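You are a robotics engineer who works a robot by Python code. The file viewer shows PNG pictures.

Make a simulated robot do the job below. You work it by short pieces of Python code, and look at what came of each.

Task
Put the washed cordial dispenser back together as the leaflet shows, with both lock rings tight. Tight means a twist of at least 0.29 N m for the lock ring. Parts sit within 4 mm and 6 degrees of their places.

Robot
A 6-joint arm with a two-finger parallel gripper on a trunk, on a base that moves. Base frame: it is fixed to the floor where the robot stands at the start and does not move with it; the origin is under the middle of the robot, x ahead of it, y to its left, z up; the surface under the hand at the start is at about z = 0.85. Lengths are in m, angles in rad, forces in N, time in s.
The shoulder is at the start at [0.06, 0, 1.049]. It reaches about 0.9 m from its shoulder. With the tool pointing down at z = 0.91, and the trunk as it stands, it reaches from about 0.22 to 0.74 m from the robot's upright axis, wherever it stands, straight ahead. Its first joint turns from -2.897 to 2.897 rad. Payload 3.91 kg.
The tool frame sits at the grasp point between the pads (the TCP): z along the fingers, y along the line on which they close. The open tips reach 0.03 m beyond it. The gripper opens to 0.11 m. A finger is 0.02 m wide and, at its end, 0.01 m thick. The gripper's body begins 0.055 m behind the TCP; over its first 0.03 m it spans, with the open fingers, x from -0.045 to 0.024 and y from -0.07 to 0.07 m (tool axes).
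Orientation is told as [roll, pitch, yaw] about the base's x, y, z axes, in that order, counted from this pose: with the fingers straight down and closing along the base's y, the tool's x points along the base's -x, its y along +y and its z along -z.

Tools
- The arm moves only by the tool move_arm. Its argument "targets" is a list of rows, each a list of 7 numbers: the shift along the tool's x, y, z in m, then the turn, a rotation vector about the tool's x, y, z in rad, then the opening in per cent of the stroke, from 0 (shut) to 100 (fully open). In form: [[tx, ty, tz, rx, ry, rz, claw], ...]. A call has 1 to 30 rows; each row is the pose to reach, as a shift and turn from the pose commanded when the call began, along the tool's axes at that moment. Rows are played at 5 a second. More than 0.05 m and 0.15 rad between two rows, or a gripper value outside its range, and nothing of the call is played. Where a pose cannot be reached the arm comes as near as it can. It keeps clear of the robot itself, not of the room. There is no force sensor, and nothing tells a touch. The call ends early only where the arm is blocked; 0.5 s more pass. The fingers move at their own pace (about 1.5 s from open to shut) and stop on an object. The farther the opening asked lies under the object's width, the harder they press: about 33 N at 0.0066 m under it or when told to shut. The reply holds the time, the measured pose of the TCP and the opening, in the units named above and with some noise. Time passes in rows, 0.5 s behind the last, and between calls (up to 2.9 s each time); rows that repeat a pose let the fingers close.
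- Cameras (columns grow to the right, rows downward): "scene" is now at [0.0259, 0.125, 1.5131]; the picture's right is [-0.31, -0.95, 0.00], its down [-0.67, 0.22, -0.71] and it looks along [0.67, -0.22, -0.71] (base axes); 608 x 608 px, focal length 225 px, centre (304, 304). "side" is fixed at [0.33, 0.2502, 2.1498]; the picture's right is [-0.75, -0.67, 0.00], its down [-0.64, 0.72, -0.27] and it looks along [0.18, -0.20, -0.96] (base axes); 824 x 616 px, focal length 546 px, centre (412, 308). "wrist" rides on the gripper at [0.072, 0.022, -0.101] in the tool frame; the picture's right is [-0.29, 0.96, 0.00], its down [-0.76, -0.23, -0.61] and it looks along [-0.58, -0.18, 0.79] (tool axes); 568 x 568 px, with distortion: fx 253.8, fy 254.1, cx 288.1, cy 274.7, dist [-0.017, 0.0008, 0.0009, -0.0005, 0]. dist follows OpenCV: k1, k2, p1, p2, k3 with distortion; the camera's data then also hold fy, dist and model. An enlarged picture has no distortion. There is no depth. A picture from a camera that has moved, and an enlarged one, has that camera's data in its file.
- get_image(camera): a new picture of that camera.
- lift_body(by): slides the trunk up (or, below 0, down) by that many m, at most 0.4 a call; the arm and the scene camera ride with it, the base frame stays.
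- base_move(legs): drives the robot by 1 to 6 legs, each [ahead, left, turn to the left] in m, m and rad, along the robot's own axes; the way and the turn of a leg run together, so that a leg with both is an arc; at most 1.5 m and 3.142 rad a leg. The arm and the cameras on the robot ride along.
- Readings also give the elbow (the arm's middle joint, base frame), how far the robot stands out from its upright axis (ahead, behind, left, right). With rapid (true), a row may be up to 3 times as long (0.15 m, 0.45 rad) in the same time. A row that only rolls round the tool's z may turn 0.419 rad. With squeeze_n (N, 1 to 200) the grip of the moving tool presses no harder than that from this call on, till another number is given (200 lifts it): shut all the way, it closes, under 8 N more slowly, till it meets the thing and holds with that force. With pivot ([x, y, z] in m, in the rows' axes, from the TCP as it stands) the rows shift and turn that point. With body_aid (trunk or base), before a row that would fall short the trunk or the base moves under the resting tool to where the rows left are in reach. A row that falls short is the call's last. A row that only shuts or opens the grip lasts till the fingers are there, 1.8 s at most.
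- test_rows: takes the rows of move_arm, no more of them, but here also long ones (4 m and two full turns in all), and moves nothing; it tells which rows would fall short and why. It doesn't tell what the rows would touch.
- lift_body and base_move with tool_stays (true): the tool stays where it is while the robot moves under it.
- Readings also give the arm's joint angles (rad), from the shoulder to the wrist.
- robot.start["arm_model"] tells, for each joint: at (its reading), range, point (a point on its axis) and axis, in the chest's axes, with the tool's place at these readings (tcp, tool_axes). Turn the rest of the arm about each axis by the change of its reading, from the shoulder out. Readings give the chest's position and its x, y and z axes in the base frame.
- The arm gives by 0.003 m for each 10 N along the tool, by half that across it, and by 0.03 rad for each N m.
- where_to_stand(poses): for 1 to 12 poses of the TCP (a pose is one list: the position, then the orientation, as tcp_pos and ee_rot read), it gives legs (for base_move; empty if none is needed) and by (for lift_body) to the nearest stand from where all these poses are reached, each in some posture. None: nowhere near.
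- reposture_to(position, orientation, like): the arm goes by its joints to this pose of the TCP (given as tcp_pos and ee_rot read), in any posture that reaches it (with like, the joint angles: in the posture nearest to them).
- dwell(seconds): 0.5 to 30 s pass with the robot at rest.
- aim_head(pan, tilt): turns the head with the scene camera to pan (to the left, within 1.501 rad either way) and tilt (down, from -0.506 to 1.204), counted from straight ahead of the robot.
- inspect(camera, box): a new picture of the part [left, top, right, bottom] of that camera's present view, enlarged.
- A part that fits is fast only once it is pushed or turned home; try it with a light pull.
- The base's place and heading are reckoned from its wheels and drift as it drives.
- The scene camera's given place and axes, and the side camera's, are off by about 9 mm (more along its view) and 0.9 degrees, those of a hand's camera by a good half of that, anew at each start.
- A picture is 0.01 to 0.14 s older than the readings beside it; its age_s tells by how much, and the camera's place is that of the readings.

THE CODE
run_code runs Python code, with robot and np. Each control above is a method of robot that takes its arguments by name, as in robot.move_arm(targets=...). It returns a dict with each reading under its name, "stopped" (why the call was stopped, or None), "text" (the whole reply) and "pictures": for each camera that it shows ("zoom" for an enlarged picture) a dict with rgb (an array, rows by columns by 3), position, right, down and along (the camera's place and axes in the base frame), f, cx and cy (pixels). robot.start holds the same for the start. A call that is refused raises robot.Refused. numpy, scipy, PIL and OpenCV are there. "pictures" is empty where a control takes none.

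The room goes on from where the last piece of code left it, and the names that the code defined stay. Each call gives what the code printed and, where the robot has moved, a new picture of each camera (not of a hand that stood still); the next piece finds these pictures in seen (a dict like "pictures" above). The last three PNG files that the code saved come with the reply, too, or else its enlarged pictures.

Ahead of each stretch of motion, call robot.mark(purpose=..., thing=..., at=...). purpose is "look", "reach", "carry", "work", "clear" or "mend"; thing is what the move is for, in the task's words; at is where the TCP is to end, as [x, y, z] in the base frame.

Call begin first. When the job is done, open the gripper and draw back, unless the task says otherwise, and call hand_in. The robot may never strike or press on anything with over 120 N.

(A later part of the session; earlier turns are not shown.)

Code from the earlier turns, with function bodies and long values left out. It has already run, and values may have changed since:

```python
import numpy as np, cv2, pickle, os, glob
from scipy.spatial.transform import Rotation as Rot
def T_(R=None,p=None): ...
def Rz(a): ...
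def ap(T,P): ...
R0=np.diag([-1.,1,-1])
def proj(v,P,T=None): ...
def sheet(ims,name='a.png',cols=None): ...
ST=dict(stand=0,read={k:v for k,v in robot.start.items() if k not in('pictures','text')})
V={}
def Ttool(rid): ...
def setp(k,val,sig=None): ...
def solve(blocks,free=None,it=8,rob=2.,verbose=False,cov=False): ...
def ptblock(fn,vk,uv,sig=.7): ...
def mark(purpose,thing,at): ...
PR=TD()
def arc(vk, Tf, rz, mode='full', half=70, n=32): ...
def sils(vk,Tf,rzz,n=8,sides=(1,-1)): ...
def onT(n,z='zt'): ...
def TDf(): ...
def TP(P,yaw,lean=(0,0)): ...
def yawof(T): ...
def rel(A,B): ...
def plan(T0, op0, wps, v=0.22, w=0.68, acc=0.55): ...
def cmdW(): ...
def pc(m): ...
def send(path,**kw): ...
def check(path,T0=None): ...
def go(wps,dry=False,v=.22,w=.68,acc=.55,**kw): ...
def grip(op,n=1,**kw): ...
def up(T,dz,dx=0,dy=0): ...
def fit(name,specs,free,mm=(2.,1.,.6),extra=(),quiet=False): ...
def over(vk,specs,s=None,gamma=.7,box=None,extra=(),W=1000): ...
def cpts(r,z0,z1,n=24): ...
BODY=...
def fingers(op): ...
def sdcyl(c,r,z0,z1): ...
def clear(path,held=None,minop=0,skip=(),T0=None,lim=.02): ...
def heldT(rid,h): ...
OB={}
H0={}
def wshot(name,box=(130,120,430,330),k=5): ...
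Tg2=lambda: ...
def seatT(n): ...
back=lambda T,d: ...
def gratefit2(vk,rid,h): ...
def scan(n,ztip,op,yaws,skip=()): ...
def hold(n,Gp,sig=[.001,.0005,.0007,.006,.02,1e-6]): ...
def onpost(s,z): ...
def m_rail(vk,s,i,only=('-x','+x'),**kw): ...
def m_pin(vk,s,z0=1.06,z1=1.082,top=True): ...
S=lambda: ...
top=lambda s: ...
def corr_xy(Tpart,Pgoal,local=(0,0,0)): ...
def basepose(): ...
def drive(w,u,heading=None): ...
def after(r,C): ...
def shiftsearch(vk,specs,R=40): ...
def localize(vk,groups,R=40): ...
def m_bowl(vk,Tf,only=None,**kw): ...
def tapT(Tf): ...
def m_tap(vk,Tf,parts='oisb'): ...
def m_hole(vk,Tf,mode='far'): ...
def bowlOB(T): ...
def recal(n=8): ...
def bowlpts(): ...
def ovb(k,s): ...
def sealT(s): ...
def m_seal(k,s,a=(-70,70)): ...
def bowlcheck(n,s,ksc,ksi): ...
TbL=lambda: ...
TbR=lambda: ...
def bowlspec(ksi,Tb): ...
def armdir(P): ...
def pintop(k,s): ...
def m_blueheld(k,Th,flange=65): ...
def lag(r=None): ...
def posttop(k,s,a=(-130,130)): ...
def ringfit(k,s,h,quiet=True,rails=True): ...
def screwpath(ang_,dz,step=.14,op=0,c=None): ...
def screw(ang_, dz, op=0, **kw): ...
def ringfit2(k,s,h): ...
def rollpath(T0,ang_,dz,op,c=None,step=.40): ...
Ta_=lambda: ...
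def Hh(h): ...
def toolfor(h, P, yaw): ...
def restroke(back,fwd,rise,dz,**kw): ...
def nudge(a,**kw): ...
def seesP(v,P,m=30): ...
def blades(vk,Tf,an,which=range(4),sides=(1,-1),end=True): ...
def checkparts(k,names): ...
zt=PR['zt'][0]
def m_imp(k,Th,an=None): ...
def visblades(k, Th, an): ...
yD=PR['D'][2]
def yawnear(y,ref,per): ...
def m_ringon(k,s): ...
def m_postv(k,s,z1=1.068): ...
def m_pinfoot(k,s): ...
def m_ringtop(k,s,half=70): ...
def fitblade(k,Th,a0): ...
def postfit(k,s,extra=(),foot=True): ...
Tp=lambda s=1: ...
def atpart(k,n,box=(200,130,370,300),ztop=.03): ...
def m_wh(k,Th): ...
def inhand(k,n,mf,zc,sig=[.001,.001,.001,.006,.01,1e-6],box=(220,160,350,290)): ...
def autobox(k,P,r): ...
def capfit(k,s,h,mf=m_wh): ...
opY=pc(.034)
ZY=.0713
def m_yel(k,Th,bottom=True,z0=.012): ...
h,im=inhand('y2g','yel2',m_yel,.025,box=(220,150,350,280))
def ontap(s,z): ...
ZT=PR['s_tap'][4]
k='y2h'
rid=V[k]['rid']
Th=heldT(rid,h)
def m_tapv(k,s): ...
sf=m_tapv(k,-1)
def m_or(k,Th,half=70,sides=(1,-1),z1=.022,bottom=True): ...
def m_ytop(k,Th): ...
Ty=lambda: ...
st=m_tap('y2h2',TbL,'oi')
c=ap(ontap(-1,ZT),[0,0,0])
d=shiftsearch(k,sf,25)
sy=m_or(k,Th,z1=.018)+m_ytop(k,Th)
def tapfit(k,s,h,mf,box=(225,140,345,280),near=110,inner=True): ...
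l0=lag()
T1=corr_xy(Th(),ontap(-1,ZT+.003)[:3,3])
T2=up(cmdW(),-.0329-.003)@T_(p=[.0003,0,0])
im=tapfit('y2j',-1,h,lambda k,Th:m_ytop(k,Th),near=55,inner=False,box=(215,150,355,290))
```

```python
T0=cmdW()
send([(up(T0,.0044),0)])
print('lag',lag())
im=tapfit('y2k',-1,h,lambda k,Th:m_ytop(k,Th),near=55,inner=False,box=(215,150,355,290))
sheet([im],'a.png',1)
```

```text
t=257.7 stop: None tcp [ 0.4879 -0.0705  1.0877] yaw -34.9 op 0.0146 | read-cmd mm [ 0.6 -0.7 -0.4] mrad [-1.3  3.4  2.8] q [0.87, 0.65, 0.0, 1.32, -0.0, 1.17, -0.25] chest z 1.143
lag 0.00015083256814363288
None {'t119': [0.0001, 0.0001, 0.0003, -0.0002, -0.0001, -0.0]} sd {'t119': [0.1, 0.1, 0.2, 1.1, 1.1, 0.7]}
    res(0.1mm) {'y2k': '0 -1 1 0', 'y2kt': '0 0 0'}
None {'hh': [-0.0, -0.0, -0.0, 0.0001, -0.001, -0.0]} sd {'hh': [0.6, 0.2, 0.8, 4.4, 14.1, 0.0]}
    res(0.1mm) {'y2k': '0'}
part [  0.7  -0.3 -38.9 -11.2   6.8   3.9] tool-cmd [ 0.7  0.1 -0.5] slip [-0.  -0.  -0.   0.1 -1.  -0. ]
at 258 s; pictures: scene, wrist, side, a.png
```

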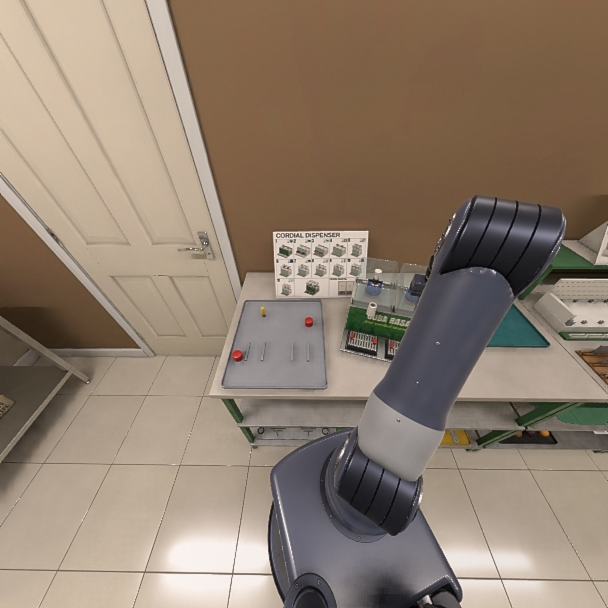

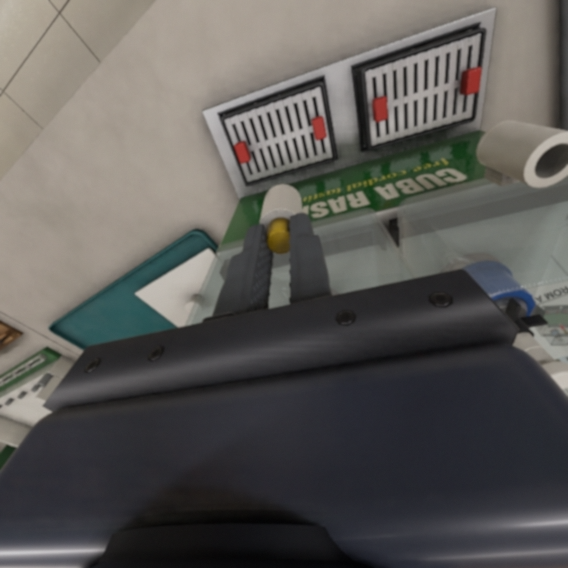

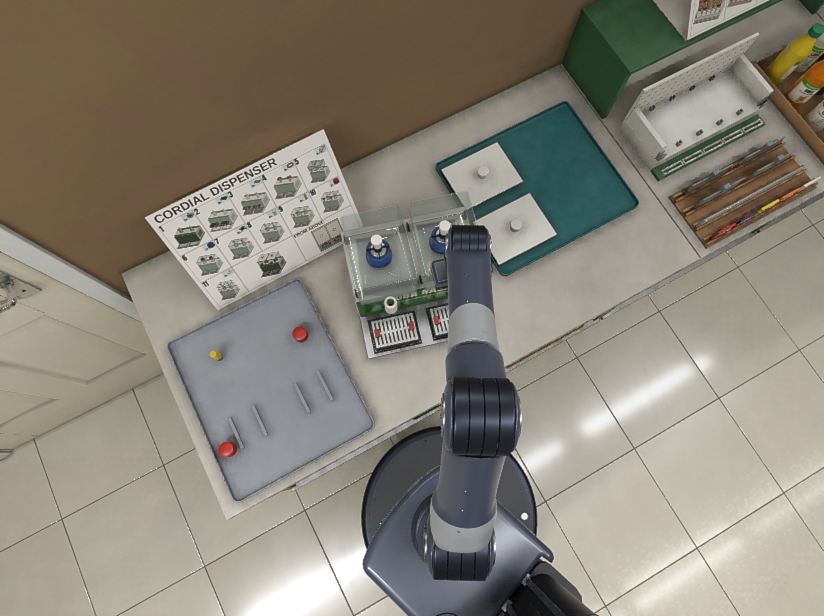

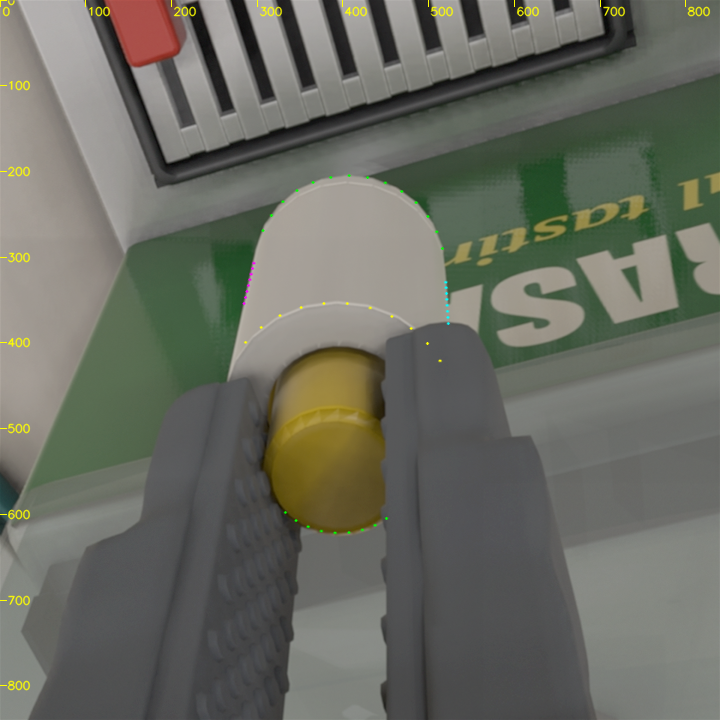

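```python
Tc=cmdW();Ta=up(Tc,.05)
mark('clear','yellow plunger (right tap)',Ta[:3,3])
grip(opY,squeeze_n=200)
def seated(k,s,mf,z0,box=(215,150,355,290),near=110):
    wshot(k,box,6);rid=V[k]['rid'];Tt=lambda:ontap(s,0);S=lambda:PR['s_tap']
    sf=[arc(k,Tt,lambda:(S()[1],S()[3]),'near',70)]+sils(k,Tt,lambda:(S()[1],.008,.022))
    if near: sf+=[arc(k,Tt,lambda:(S()[1],S()[4]),'near',near)]
    c=ontap(s,.02)[:3,3];d=shiftsearch(k,sf,25);solve([ptblock(lambda:c,k,proj(V[k],c)+d,1.5)],['t%d'%rid])
    fit(None,sf,['t%d'%rid],mm=(.8,.5,.4))
    setp('pz',[0,0,z0],[.0003,.0003,.003]);Tp=lambda:ontap(s,0)@T_(p=PR['pz'])
    sp=mf(k,Tp);fit(None,sp,['pz'],mm=(1.2,.6,.4));print('z below tap top mm %.1f'%((PR['pz'][2]-ZT)*1e3))
    return over(k,sf+sp,W=900)
im=seated('y2l',-1,lambda k,T:[arc(k,T,lambda:(.008,.0508),'far',80)],.0061)
imB=checkparts('sc_p6',['yel1','red1','red2'])
sheet([im,imB],'a.png',2)
```

```text
t=258.5 stop: None tcp [ 0.488  -0.0701  1.0885] yaw -34.9 op 0.0335 | read-cmd mm [ 0.7 -0.3  0.4] mrad [-5.6 -0.9  1.8] q [0.87, 0.64, 0.0, 1.33, -0.0, 1.17, -0.25] chest z 1.143
None {'t120': [0.0005, 0.0003, 0.0005, -0.0004, 0.0001, 0.0]} sd {'t120': [0.2, 0.1, 0.5, 1.2, 1.2, 1.2]}
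    res(0.1mm) {'y2l': '1 -1 0 0'}
None {'pz': [0.0002, 0.0003, 0.0073]} sd {'pz': [0.3, 0.2, 0.5]}
    res(0.1mm) {'y2l': '0'}
z below tap top mm -38.3
yel1 [ 1. -1.] | red1 [ 1. -1.] | red2 [0. 0.] |
at 259 s; pictures: scene, wrist, side, a.png
```

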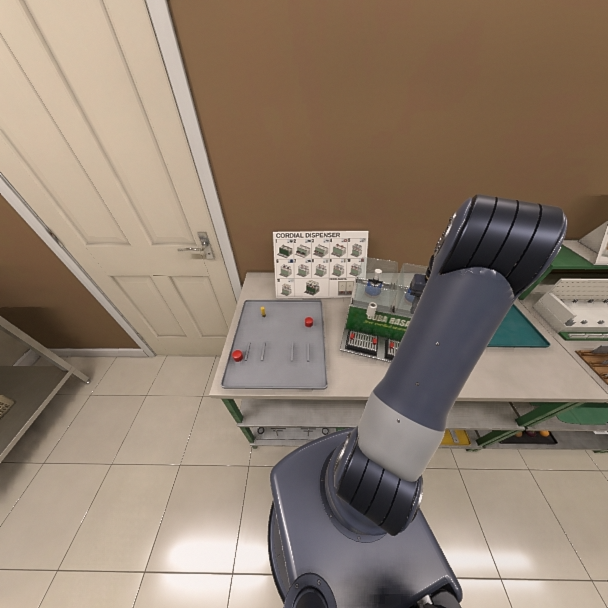

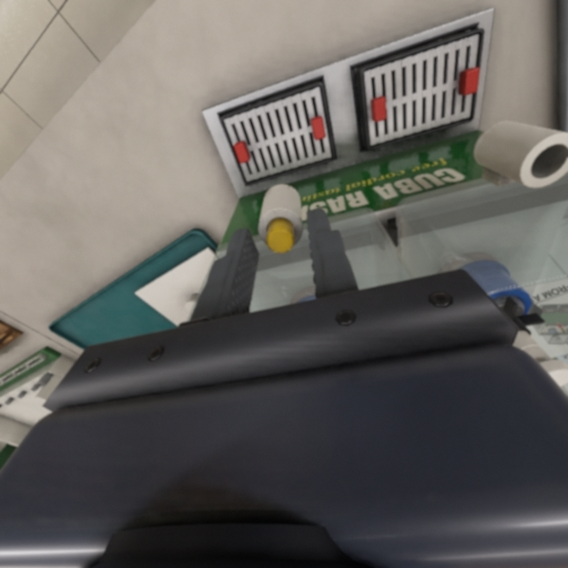

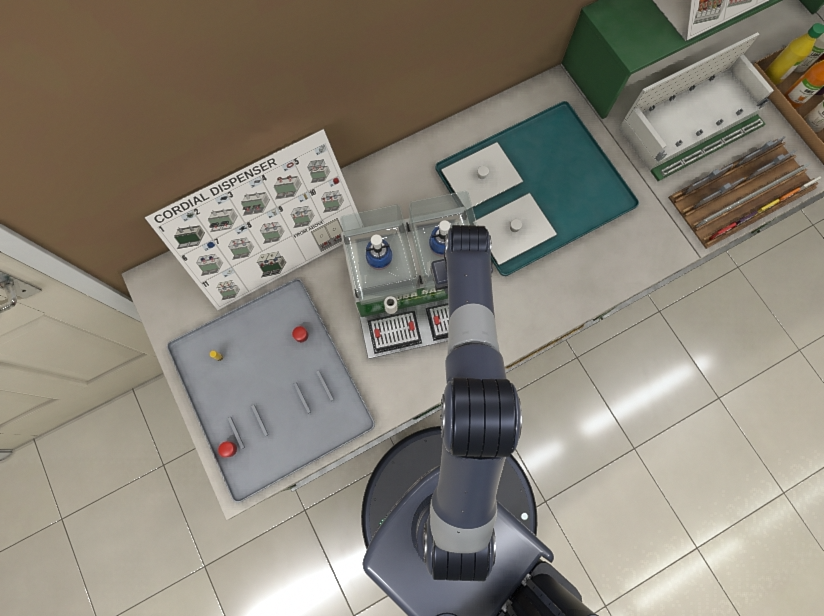

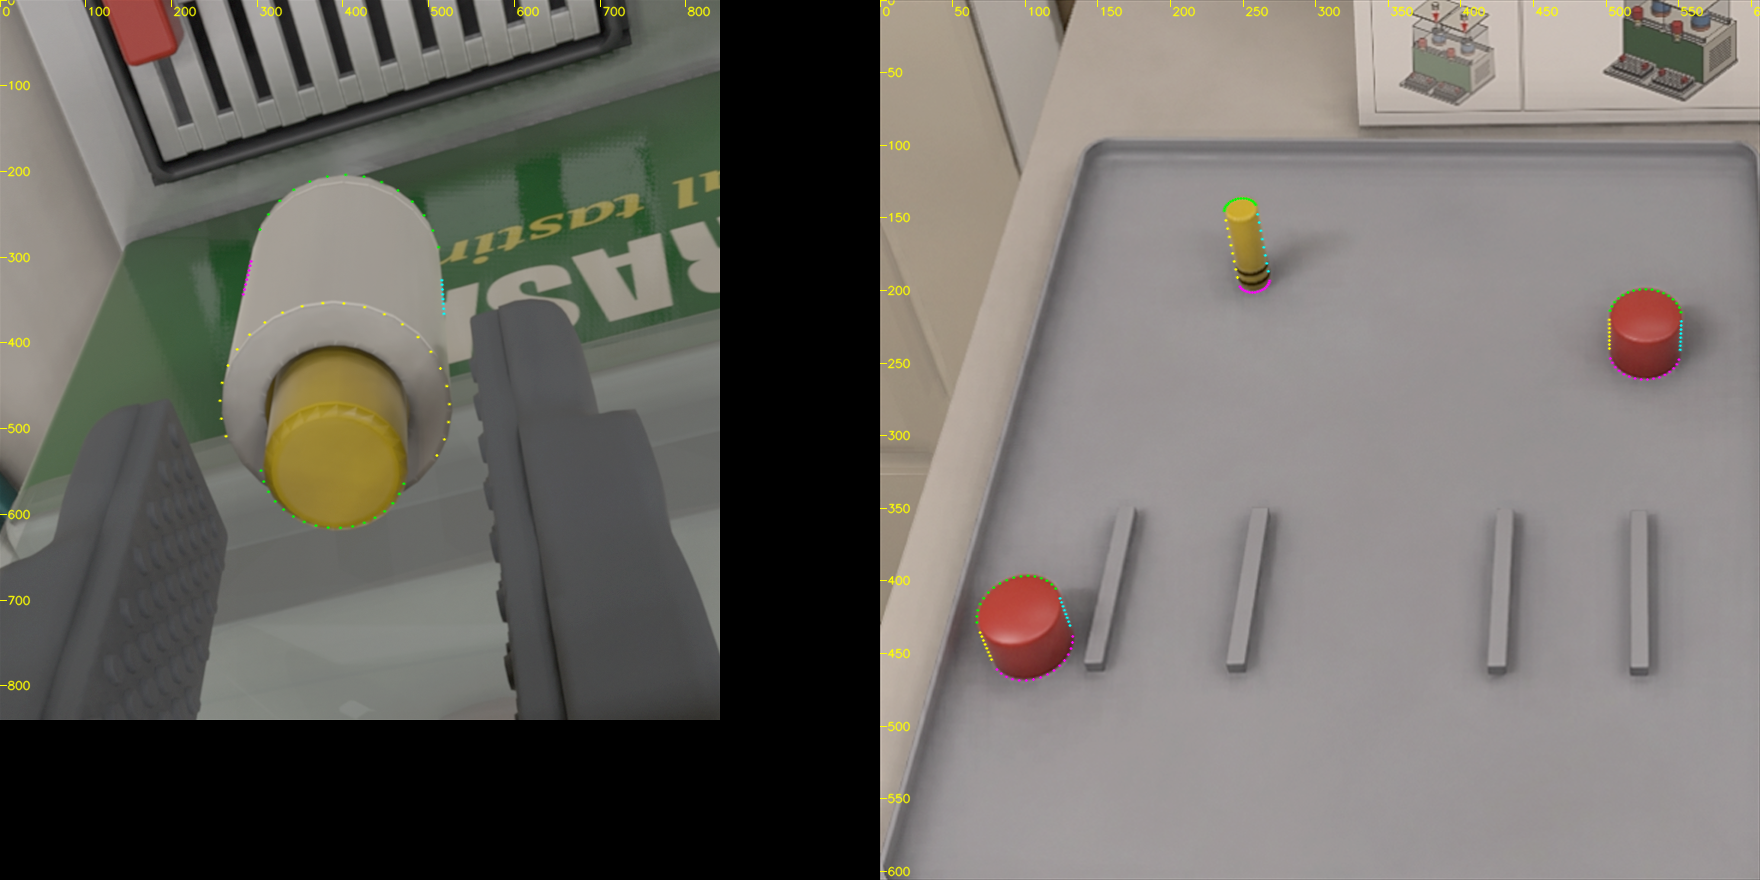

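```python
OB['plR']=sdcyl(ontap(-1,0)[:3,3],.008,1.05,1.068)
Gy=TP([*PR['yel1'][:2],zt+ZY],np.radians(-25))
Ta=up(Tc,.035)
Pm=ap(TDf(),[-.165,.11,0]);Pm[2]=1.12
wps=[dict(T=Ta,op=opY,r=.015),dict(T=TP(Pm,yD+.04),op=opY,r=.07),dict(T=up(Gy,.07),op=opY,r=.05),dict(T=Gy,op=opY,v=.15)]
path=plan(Tc,opY,wps);print(check(path));d=clear(path,None,0,skip=('yel1','plR'),lim=.03)
print(np.round([np.r_[p[0][:3,3],np.degrees(yawof(p[0]))] for p in path],3))
```

```text
rows 18 qmin [-0.12  0.49  0.5  -0.    1.14 -0.25  0.  ] qmax [0.871 1.351 1.469 0.    1.351 0.568 0.   ] dq [0.1  0.12 0.17 0.   0.06 0.09]
True
clear mm: {'fing-bowlR': np.float64(6.6), 'fing-bowlL': np.float64(20.4)}
[[  0.487  -0.07    1.099 -35.038]
 [  0.493  -0.056   1.123 -34.861]
 [  0.509  -0.016   1.122 -34.325]
 [  0.526   0.025   1.121 -33.788]
 [  0.543   0.066   1.12  -33.249]
 [  0.565   0.103   1.114 -32.676]
 [  0.59    0.138   1.105 -31.827]
 [  0.618   0.169   1.092 -30.996]
 [  0.647   0.2     1.079 -30.167]
 [  0.675   0.231   1.065 -29.338]
 [  0.704   0.262   1.052 -28.509]
 [  0.732   0.292   1.039 -27.68 ]
 [  0.761   0.323   1.026 -26.852]
 [  0.789   0.354   1.012 -26.023]
 [  0.814   0.38    0.992 -25.146]
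 [  0.823   0.39    0.965 -25.   ]
 [  0.825   0.392   0.937 -25.   ]
 [  0.825   0.392   0.926 -25.   ]]
at 259 s; pictures: none, as the robot has not moved
```

```python
wps[0]=dict(T=up(Tc,.045),op=opY,r=.015);wps[1]['T'][2,3]=1.128
mark('reach','second yellow plunger',Gy[:3,3])
go(wps)
PR['s_yel'][0]=.0079
p,im=atpart('y1a','yel1',box=(200,120,370,290));sheet([im],'a.png',1)
```

```text
rows 19 qmin [-0.12  0.48  0.5  -0.    1.16 -0.25  0.  ] qmax [0.871 1.351 1.457 0.    1.353 0.568 0.   ] dq [0.09 0.11 0.17 0.   0.08 0.08]
t=262.8 stop: None tcp [0.8259 0.393  0.9242] yaw -25.2 op 0.0335 | read-cmd mm [ 1.3  1.1 -1.6] mrad [-7.6  0.4 -3.4] q [-0.13, 1.35, 0.0, 0.49, -0.01, 1.3, 0.57] chest z 1.143
[ 3. -8.]
None {'t121': [-0.0003, -0.0004, -0.0009, 0.0, 0.0003, -0.0]} sd {'t121': [0.2, 0.1, 0.4, 1.2, 1.2, 1.2]}
    res(0.1mm) {'y1a': '1 3 0 1'}
part in tool [ 1.2 -1.  71.3] tool-cmd [1.5 0.9 0. ]
at 263 s; pictures: scene, wrist, side, a.png
```

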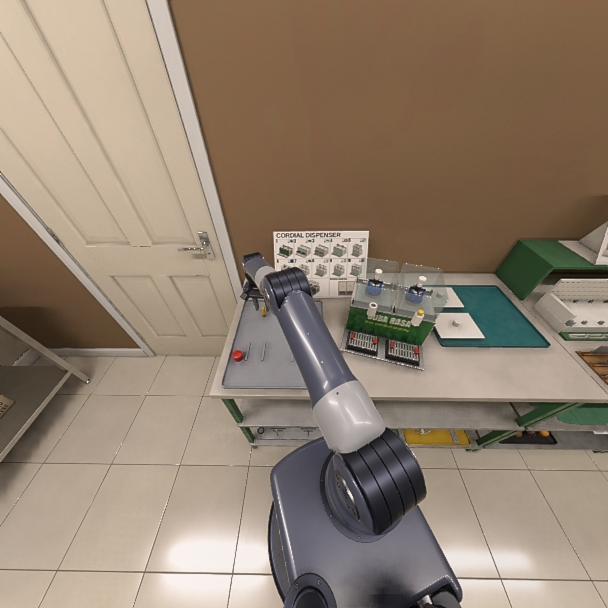

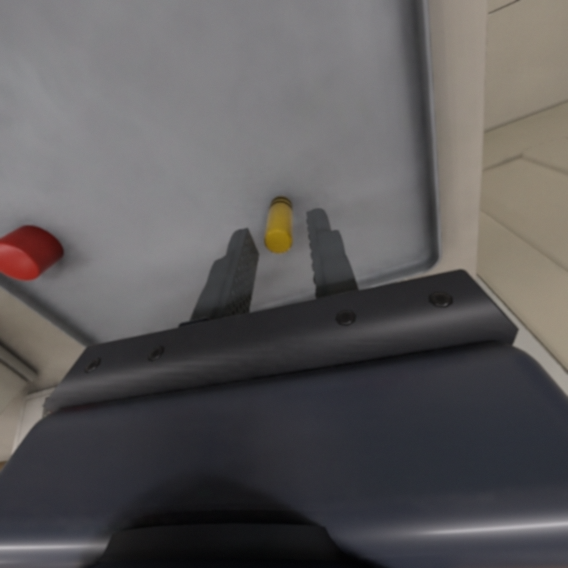

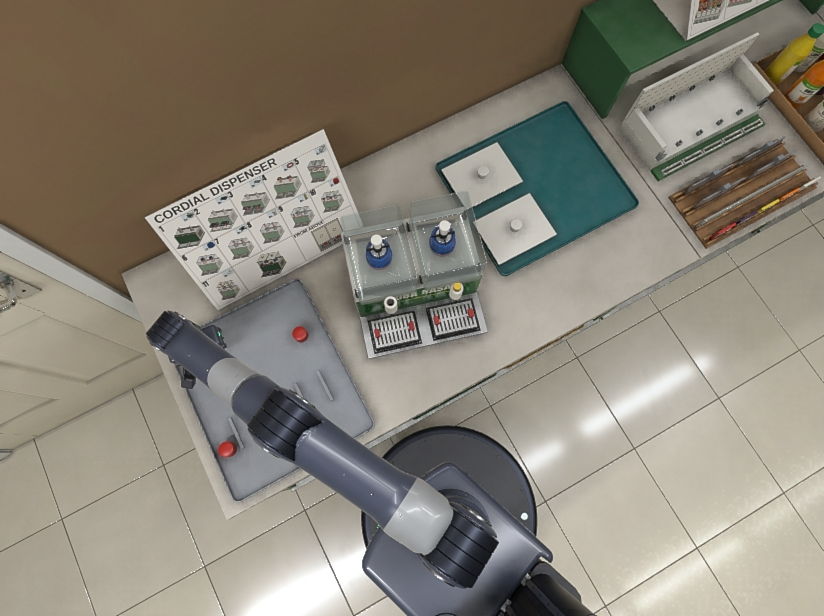

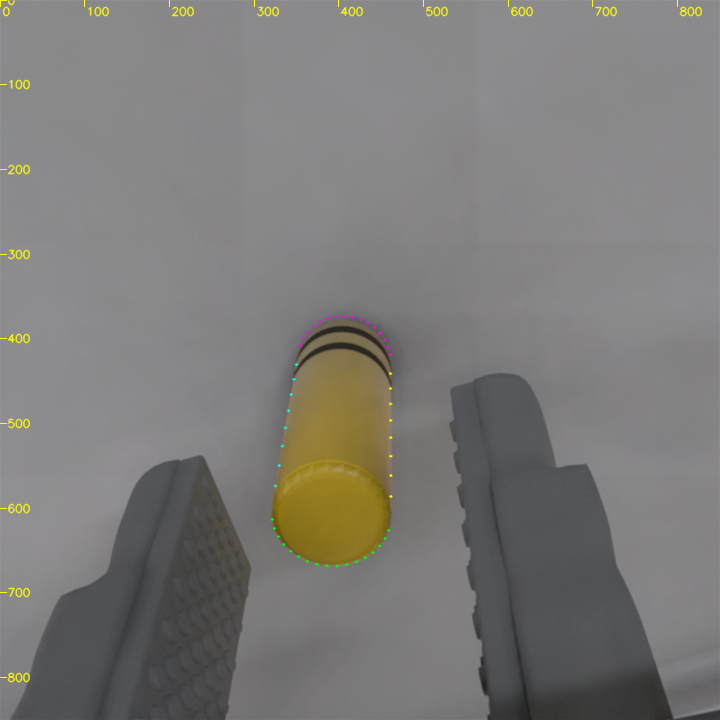

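```python
G=up(cmdW(),.0004)@T_(p=[.001,-.0011,0])
send([(G,pc(.026)),(G,0)],squeeze_n=30)
my=lambda k,Th:m_or(k,Th,z1=.018)+m_ytop(k,Th)
h,imA=inhand('y1g','yel1',lambda k,Th:m_yel(k,Th),.025,box=(220,150,350,280))
k='y1g';Th=heldT(V[k]['rid'],h);fit(None,my(k,Th),[h],mm=(.4,.3));print(np.round(Hh(h)[:3,3]*1e3,1),np.round(PR[h]*1e3,1))
imA=over(k,my(k,Th),W=800)
assert .013<ST['read']['opening']<.017
yelP=ap(Hh(h),cpts(.008,0,.052))
Hv=toolfor(h,ontap(1,ZT+.005)[:3,3]+[-.0003,-.0005,0],yD);Tc=cmdW()
Pm=ap(TDf(),[-.15,.17,0]);Pm[2]=Hv[2,3]+.02
wps=[dict(T=up(Tc,.06),op=0,r=.05),dict(T=TP(Pm,yD),op=0,r=.06),dict(T=up(Hv,.022),op=0,r=.015),dict(T=Hv,op=0,v=.12)]
path=plan(Tc,0,wps);d=clear(path,yelP,.015,skip=('table',),lim=.03);assert d>.0045
mark('carry','yellow plunger (left tap)',toolfor(h,ontap(1,.0061)[:3,3],yD)[:3,3])
go(wps)
imB=tapfit('y1h',1,h,my)
sheet([imA,imB],'a.png',2)
```

```text
t=264.5 stop: None tcp [0.8233 0.3909 0.9257] yaw -25.1 op 0.0144 | read-cmd mm [ 0.1 -0.5 -0.5] mrad [-1.4  1.8 -2.4] q [-0.12, 1.34, 0.0, 0.52, -0.0, 1.28, 0.57] chest z 1.143
[-14.  15.]
None {'h_yel1': [0.0009, -0.0019, 0.0007, 0.0001, -0.0036, -0.0]} sd {'h_yel1': [0.3, 0.2, 0.8, 4.0, 5.8, 0.0]}
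    res(0.1mm) {'y1g': '0 -1 _ 1'}
in hand [-0.9 -0.5 70.6]
None {'h_yel1': [0.0003, -0.0016, 0.0015, 0.0033, 0.008, -0.0]} sd {'h_yel1': [0.2, 0.1, 0.7, 3.9, 5.9, 0.0]}
    res(0.1mm) {'y1g': '0 2 -1 _ 1 0 _ -1'}
[-0.2 -0.2 69.8] [ 0.3 -1.6  1.5  3.3  8.  -0. ]
clear mm: {'held-bowlL': np.float64(5.3), 'fing-bowlL': np.float64(10.7)}
rows 15 qmin [-0.12  0.51  0.52  0.    1.22  0.04  0.  ] qmax [0.578 1.323 1.33  0.001 1.328 0.565 0.   ] dq [0.09 0.11 0.15 0.   0.04 0.09]
t=268.1 stop: None tcp [0.57   0.0491 1.1321] yaw -35.0 op 0.0144 | read-cmd mm [ 0.8 -0.2  1.3] mrad [-1.8  2.6  0.8] q [0.57, 0.55, 0.0, 1.33, -0.0, 1.26, 0.05] chest z 1.143
None {'t123': [0.001, -0.0006, 0.0008, -0.0004, 0.0006, 0.0009]} sd {'t123': [0.1, 0.1, 0.3, 1.0, 1.1, 0.6]}
    res(0.1mm) {'y1h': '1 -1 1 -1 0', 'y1ht': '1 0 1'}
None {'hh': [-0.0002, 0.0001, 0.0004, 0.0001, -0.0002, -0.0]} sd {'hh': [0.2, 0.1, 0.7, 3.7, 6.5, 0.0]}
    res(0.1mm) {'y1h': '0 3 0 _ 1 0 _ _'}
part [-0.8 -1.   6.5 -2.3  5.6 -7.6] tool-cmd [-0.6  0.2  1.1] slip [-0.2  0.1  0.4  0.1 -0.2 -0. ]
at 268 s; pictures: scene, wrist, side, a.png
```

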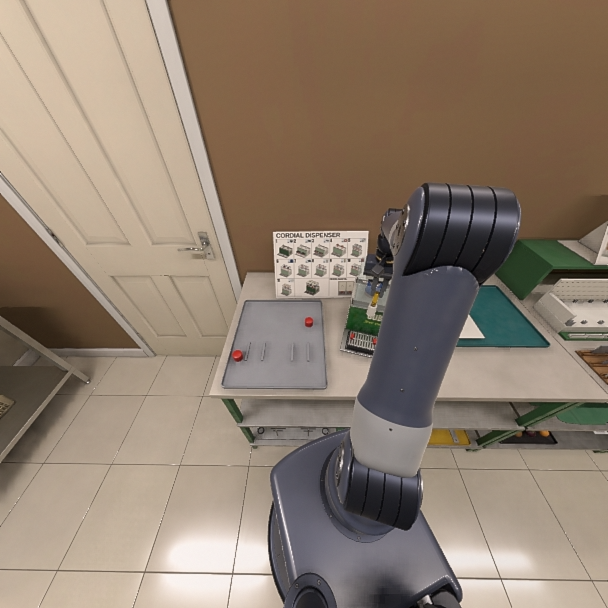

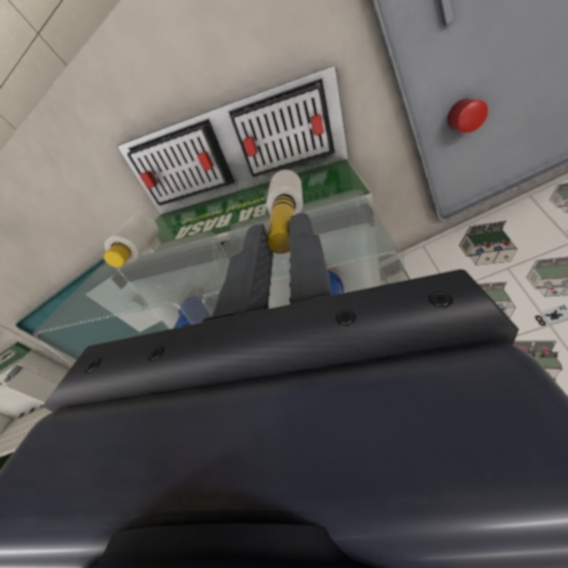

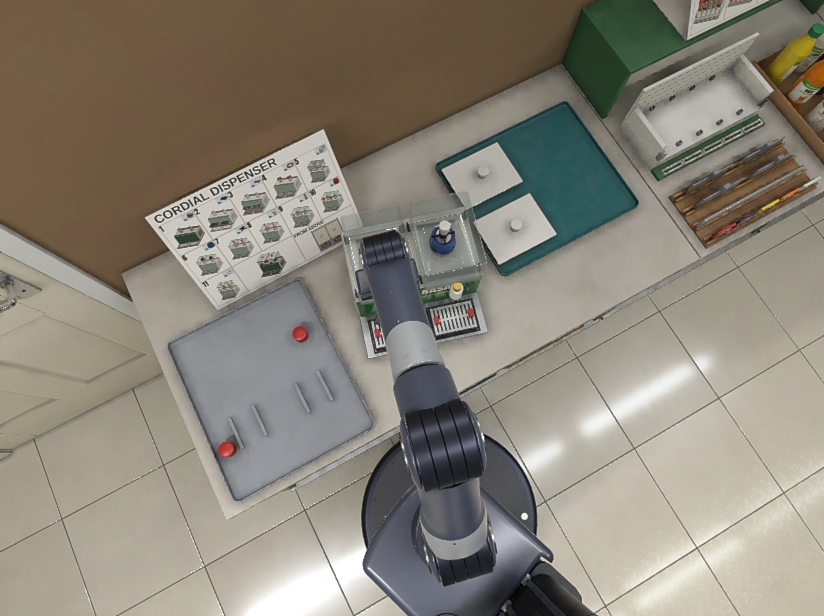

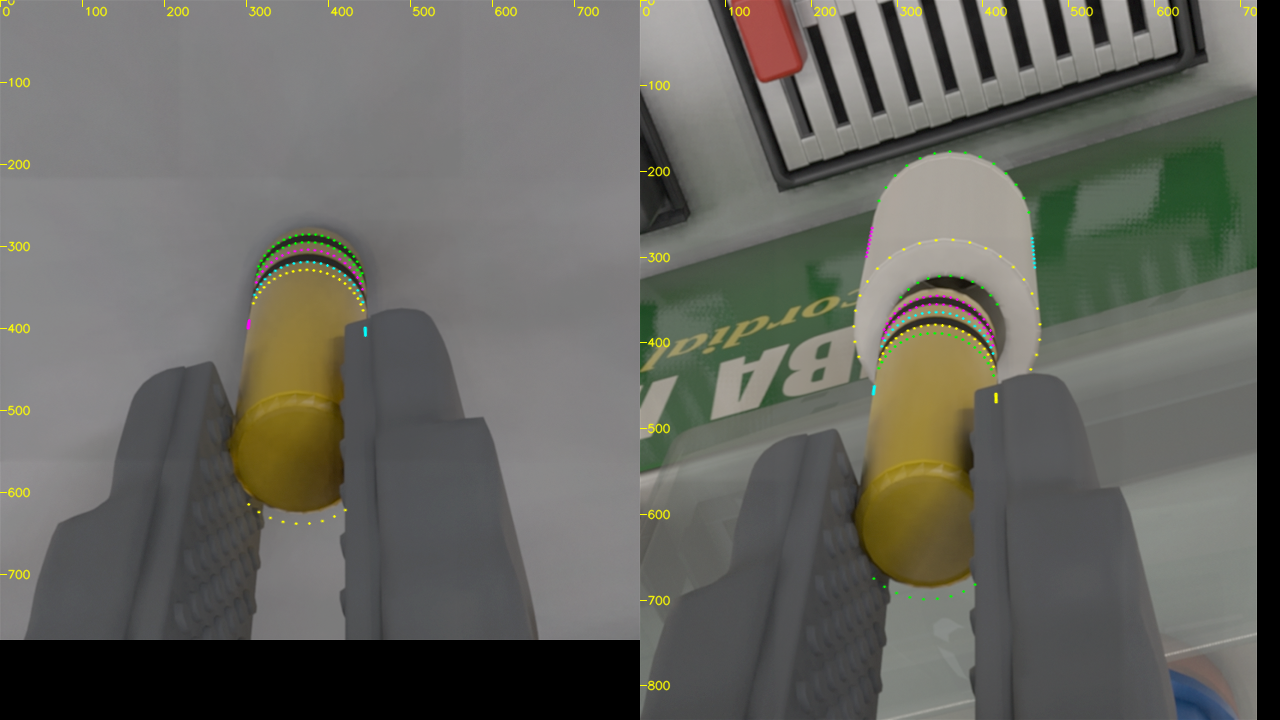

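```python
H0[h]=T_(R0,[.0008,0,.0712]);setp(h,np.zeros(6),[.001,.0005,.0007,.006,.01,1e-6])
k='y1h';rid=V[k]['rid'];Th=heldT(rid,h);Tg=heldT(V['y1g']['rid'],h)
print(shiftsearch(k,my(k,Th),8))
fit(None,my(k,Th)+my('y1g',Tg),[h],mm=(.5,.3))
print('plunger',np.round(rel(ontap(1,ZT),Th())*1e3,1),'in hand',np.round(Hh(h)[:3,3]*1e3,1))
sheet([over(k,m_tapv(k,1)+my(k,Th),W=1000,box='auto')],'a.png',1)
```

```text
[2. 5.]
None {'h_yel1': [0.0006, 0.0001, 0.0, 0.0015, -0.0039, 0.0]} sd {'h_yel1': [0.2, 0.1, 0.5, 3.3, 4.4, 0.0]}
    res(0.1mm) {'y1h': '0 0 0 0 0 -1 0 3', 'y1g': '0 0 0 0 -1 1 0 0'}
plunger [-1.  -0.8  4.7 -4.3 -6.2 -7.6] in hand [ 0.2  0.1 71.2]
at 268 s; pictures: a.png
```

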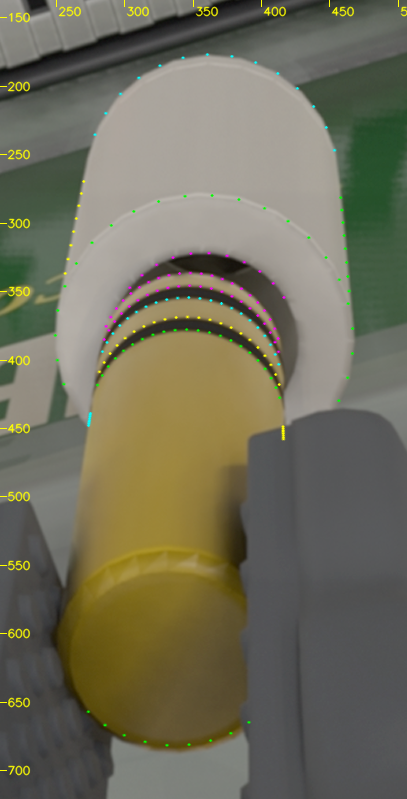

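```python
l0=lag()
T1=corr_xy(Th(),ap(ontap(1,ZT+.0022),[.0001,0,0]));T2=up(T1,-.0082)
go([dict(T=T1,op=0,r=.001,v=.05),dict(T=T2,op=0,v=.035)])
l1=lag();print('lag',l0,l1)
imA=tapfit('y1i',1,h,lambda k,Th:m_or(k,Th,z1=.018,bottom=False)[2:]+m_ytop(k,Th),inner=False)
z=rel(ontap(1,ZT),heldT(V['y1i']['rid'],'hh')())[2];ims=[imA]
if l1-l0<.002 and z<-.004:
    T2=up(cmdW(),-.0394-z-.001)
    go([dict(T=T2,op=0,v=.06)]);print('lag',lag())
    ims.append(tapfit('y1j',1,h,lambda k,Th:m_ytop(k,Th),near=55,inner=False,box=(215,150,355,290)))
sheet(ims,'a.png',2)
```

```text
move mm [ 1.4  0.  -2.5]
rows 2 qmin [0.57 0.56 1.34 0.   1.23 0.05 0.  ] qmax [0.573 0.569 1.343 0.    1.243 0.047 0.   ] dq [0.   0.01 0.01 0.   0.01 0.  ]
t=268.9 stop: None tcp [0.5708 0.049  1.1208] yaw -35.0 op 0.0144 | read-cmd mm [ 0.2 -0.3  0.7] mrad [-0.7  4.2  0.8] q [0.57, 0.57, 0.0, 1.34, -0.0, 1.24, 0.05] chest z 1.143
lag 0.0017877183414771736 0.0008270465061028798
None {'t124': [0.0003, -0.0003, -0.0007, 0.0004, 0.0003, 0.0]} sd {'t124': [0.1, 0.1, 0.3, 1.1, 1.1, 0.7]}
    res(0.1mm) {'y1i': '1 -1 0 -1', 'y1it': '-1 0 0'}
None {'hh': [-0.0001, 0.0, 0.0001, -0.0003, 0.0091, -0.0]} sd {'hh': [0.2, 0.1, 0.7, 4.3, 7.8, 0.0]}
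    res(0.1mm) {'y1i': '0 0 0 0 0'}
part [ 0.8 -0.3 -5.7 -4.5  6.  -8.3] tool-cmd [ 0.  -0.6  1.3] slip [-0.1  0.   0.1 -0.3  9.1 -0. ]
rows 4 qmin [0.57 0.58 1.35 0.   1.14 0.05 0.  ] qmax [0.573 0.612 1.39  0.    1.21  0.047 0.   ] dq [0.   0.01 0.01 0.   0.03 0.  ]
t=270.0 stop: None tcp [0.571  0.0488 1.0863] yaw -35.0 op 0.0144 | read-cmd mm [ 0.4 -0.5  0.9] mrad [-4.  -2.1  0.8] q [0.57, 0.61, 0.0, 1.39, -0.0, 1.14, 0.05] chest z 1.143
lag 0.0016971528746025921
None {'t125': [0.0009, 0.0001, 0.0001, 0.0001, 0.0001, -0.0002]} sd {'t125': [0.1, 0.1, 0.2, 1.1, 1.1, 0.7]}
    res(0.1mm) {'y1j': '0 -1 0 0', 'y1jt': '-1 0 0'}
None {'hh': [0.0001, 0.0, 0.0001, -0.0001, 0.0027, -0.0]} sd {'hh': [0.6, 0.2, 0.8, 4.4, 14.0, 0.0]}
    res(0.1mm) {'y1j': '0'}
part [  1.3  -0.1 -40.   -3.4  -7.9  -7.9] tool-cmd [-0.1 -0.3  1.7] slip [ 0.1  0.   0.1 -0.1  2.7 -0. ]
at 270 s; pictures: scene, wrist, side, a.png
```

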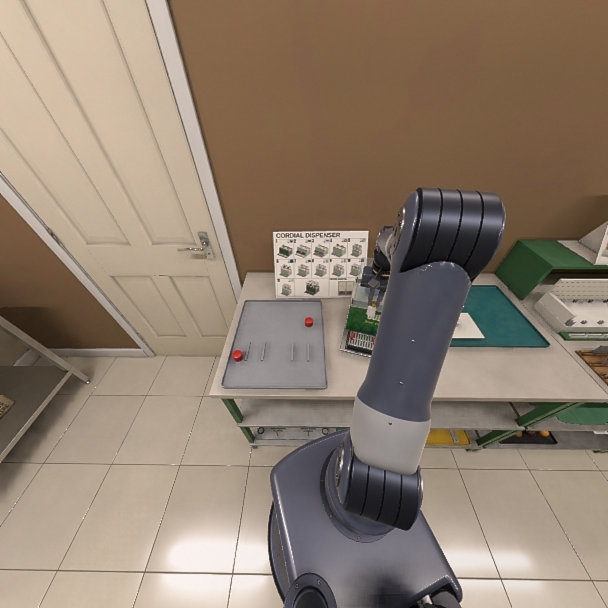

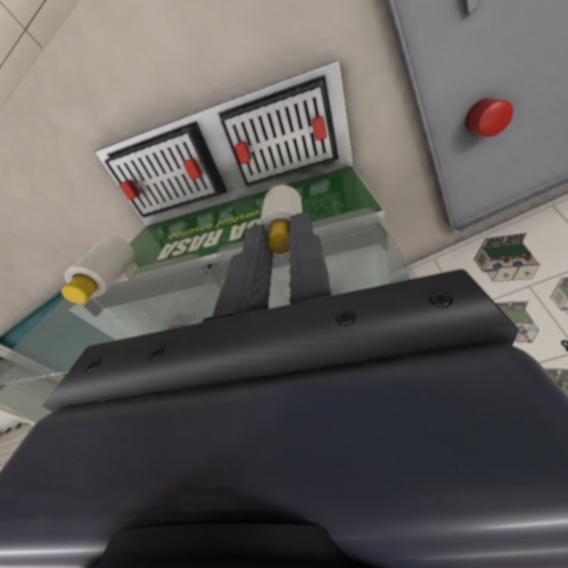

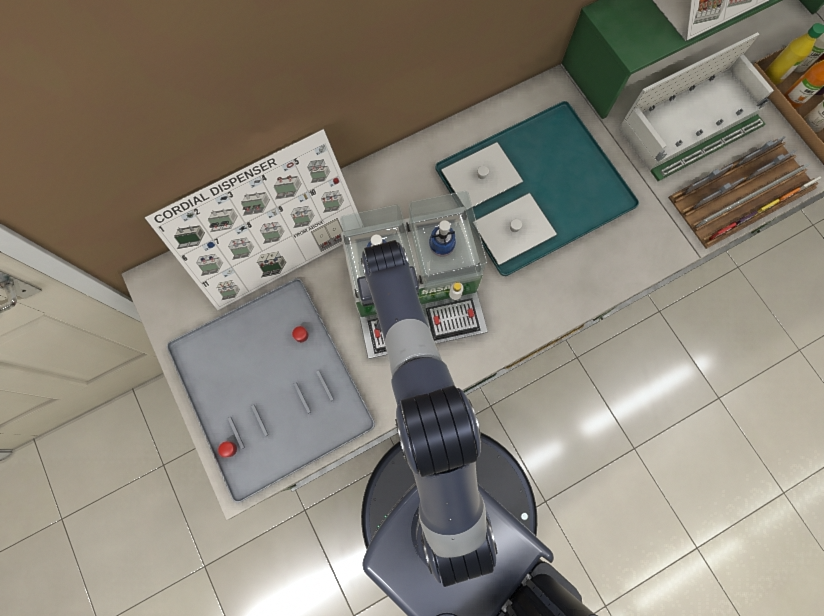

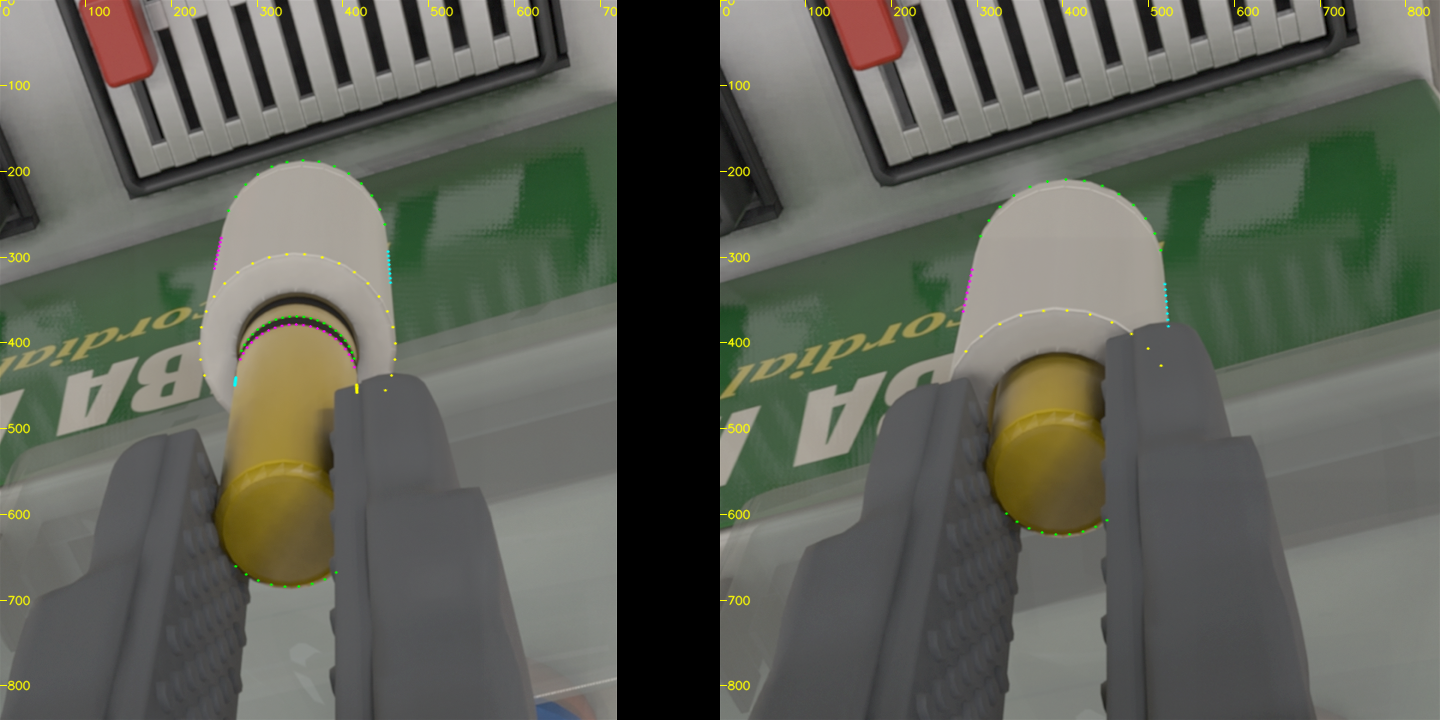

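```python
Tc=cmdW();Ta=up(Tc,.045)
OB['plL']=sdcyl(ontap(1,0)[:3,3],.008,1.05,1.068)
imB=checkparts('sc_p7',['red1','red2'])
opR=pc(.052);ZR=.042
Gr=TP([PR['red2'][0]-.0005,PR['red2'][1]-.0003,zt+ZR-.0003],yD)
Pm=ap(TDf(),[-.13,.19,0]);Pm[2]=1.125
wps=[dict(T=Ta,op=opY,r=.015),dict(T=TP(Pm,yD),op=opR,r=.06),dict(T=up(Gr,.10),op=opR,r=.06),dict(T=Gr,op=opR,v=.15)]
path=plan(Tc,opY,wps);print(check(path));d=clear(path,None,0,skip=('red2','plL'),lim=.03);assert d>.0055
mark('clear','yellow plunger (left tap)',Ta[:3,3])
grip(opY,squeeze_n=200)
imA=seated('y1l',1,lambda k,T:[arc(k,T,lambda:(.008,.0508),'far',80)],.0061)
mark('reach','red cap',Gr[:3,3])
go(wps)
p,im=atpart('r2a','red2',box=(200,130,370,300),ztop=.015);sheet([imA,im],'a.png',2)
```

```text
red1 [ 0. -1.] | red2 [0. 0.] | 
rows 13 qmin [ 0.16  0.56  1.13 -0.    0.9   0.05  0.  ] qmax [0.572 1.105 1.377 0.    1.253 0.46  0.   ] dq [0.08 0.08 0.04 0.   0.08 0.08]
True
clear mm: {'fing-bowlL': np.float64(3.1), 'fing-table': np.float64(11.7), 'fing-rim': np.float64(22.6), 'body-bowlL': np.float64(28.9)}
Traceback (most recent call last):
  File "code160", line 8, in <module>
    path=plan(Tc,opY,wps);print(check(path));d=clear(path,None,0,skip=('red2','plL'),lim=.03);assert d>.0055
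                                                                                                     ^^^^^^^
AssertionError
at 270 s; pictures: 968_zoom.png
```

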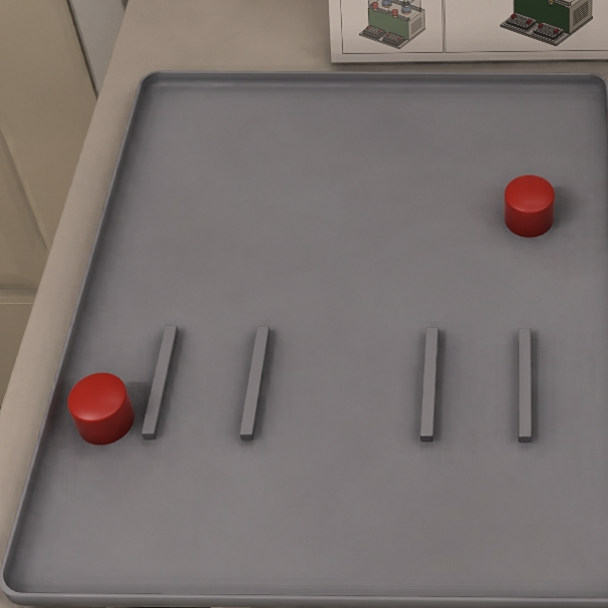

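```python
def rowclear(path,name,T0,op0):
    o=[];P=[(T0,op0)]+list(path)
    for T,op in P: o.append(OB[name](np.vstack([ap(T,fingers(op*.0011)),ap(T,BODY)])).min())
    print(name,np.round(np.array(o)*1e3,1))
rowclear(path,'bowlL',Tc,opY)
Pm=ap(TDf(),[-.148,.19,0]);Pm[2]=1.125
wps=[dict(T=up(Tc,.045)@T_(p=[.002,0,0]),op=opY,r=.015),dict(T=TP(Pm,yD),op=opR,r=.06),dict(T=up(Gr,.10),op=opR,r=.06),dict(T=Gr,op=opR,v=.15)]
path=plan(Tc,opY,wps);rowclear(path,'bowlL',Tc,opY);rowclear(path,'plL',Tc,opY)
```

```text
bowlL [  3.2   8.7   8.8  11.   12.7  19.9  44.2  63.4  87.8  98.9  99.5 101.  100.9 100.9]
bowlL [  3.2   9.1  10.9  18.6  25.5  30.6  44.6  63.1  87.3  99.   99.5 101.  100.9 100.9]
plL [  8.7   8.7  27.5  30.7  49.5  78.4 104.1 125.8 143.9 158.2 164.5 160.6 158.7 158.7]
at 270 s; pictures: none, as the robot has not moved
```

```python
mark('clear','yellow plunger (left tap)',Ta[:3,3])
grip(opY,squeeze_n=200)
imA=seated('y1l',1,lambda k,T:[arc(k,T,lambda:(.008,.0508),'far',80)],.0061)
mark('reach','red cap',Gr[:3,3])
go(wps)
p,im=atpart('r2a','red2',box=(200,130,370,300),ztop=.015);sheet([imA,im],'a.png',2)
```

```text
t=270.8 stop: None tcp [0.5709 0.0481 1.0857] yaw -35.0 op 0.0334 | read-cmd mm [ 0.3 -1.2  0.3] mrad [-2.8 -0.5  0.8] q [0.57, 0.61, 0.0, 1.39, -0.0, 1.14, 0.05] chest z 1.143
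None {'t126': [0.0001, 0.0001, 0.0003, -0.0, -0.0, 0.0]} sd {'t126': [0.2, 0.1, 0.5, 1.1, 1.2, 1.2]}
    res(0.1mm) {'y1l': '0 -1 0 0'}
None {'pz': [0.0001, 0.0002, 0.0068]} sd {'pz': [0.3, 0.2, 0.5]}
    res(0.1mm) {'y1l': '0'}
z below tap top mm -38.7
rows 13 qmin [ 0.16  0.54  1.14 -0.    0.9   0.05  0.  ] qmax [0.573 1.104 1.379 0.    1.243 0.46  0.   ] dq [0.09 0.09 0.06 0.   0.07 0.09]
t=273.8 stop: None tcp [0.7191 0.2208 0.8962] yaw -35.0 op 0.052 | read-cmd mm [ 1.8 -0.3 -0. ] mrad [-2.2  0.4  0.8] q [0.16, 1.1, 0.0, 1.14, -0.0, 0.9, 0.46] chest z 1.143
[13.  6.]
None {'t127': [0.0009, -0.0013, 0.0005, 0.0002, 0.0002, -0.0]} sd {'t127': [0.2, 0.1, 0.3, 1.2, 1.2, 1.2]}
    res(0.1mm) {'r2a': '1 1 -1 2'}
part in tool [ 0.6  0.8 41.8] tool-cmd [ 0.5 -0.6  0.1]
at 274 s; pictures: scene, wrist, side, a.png
```

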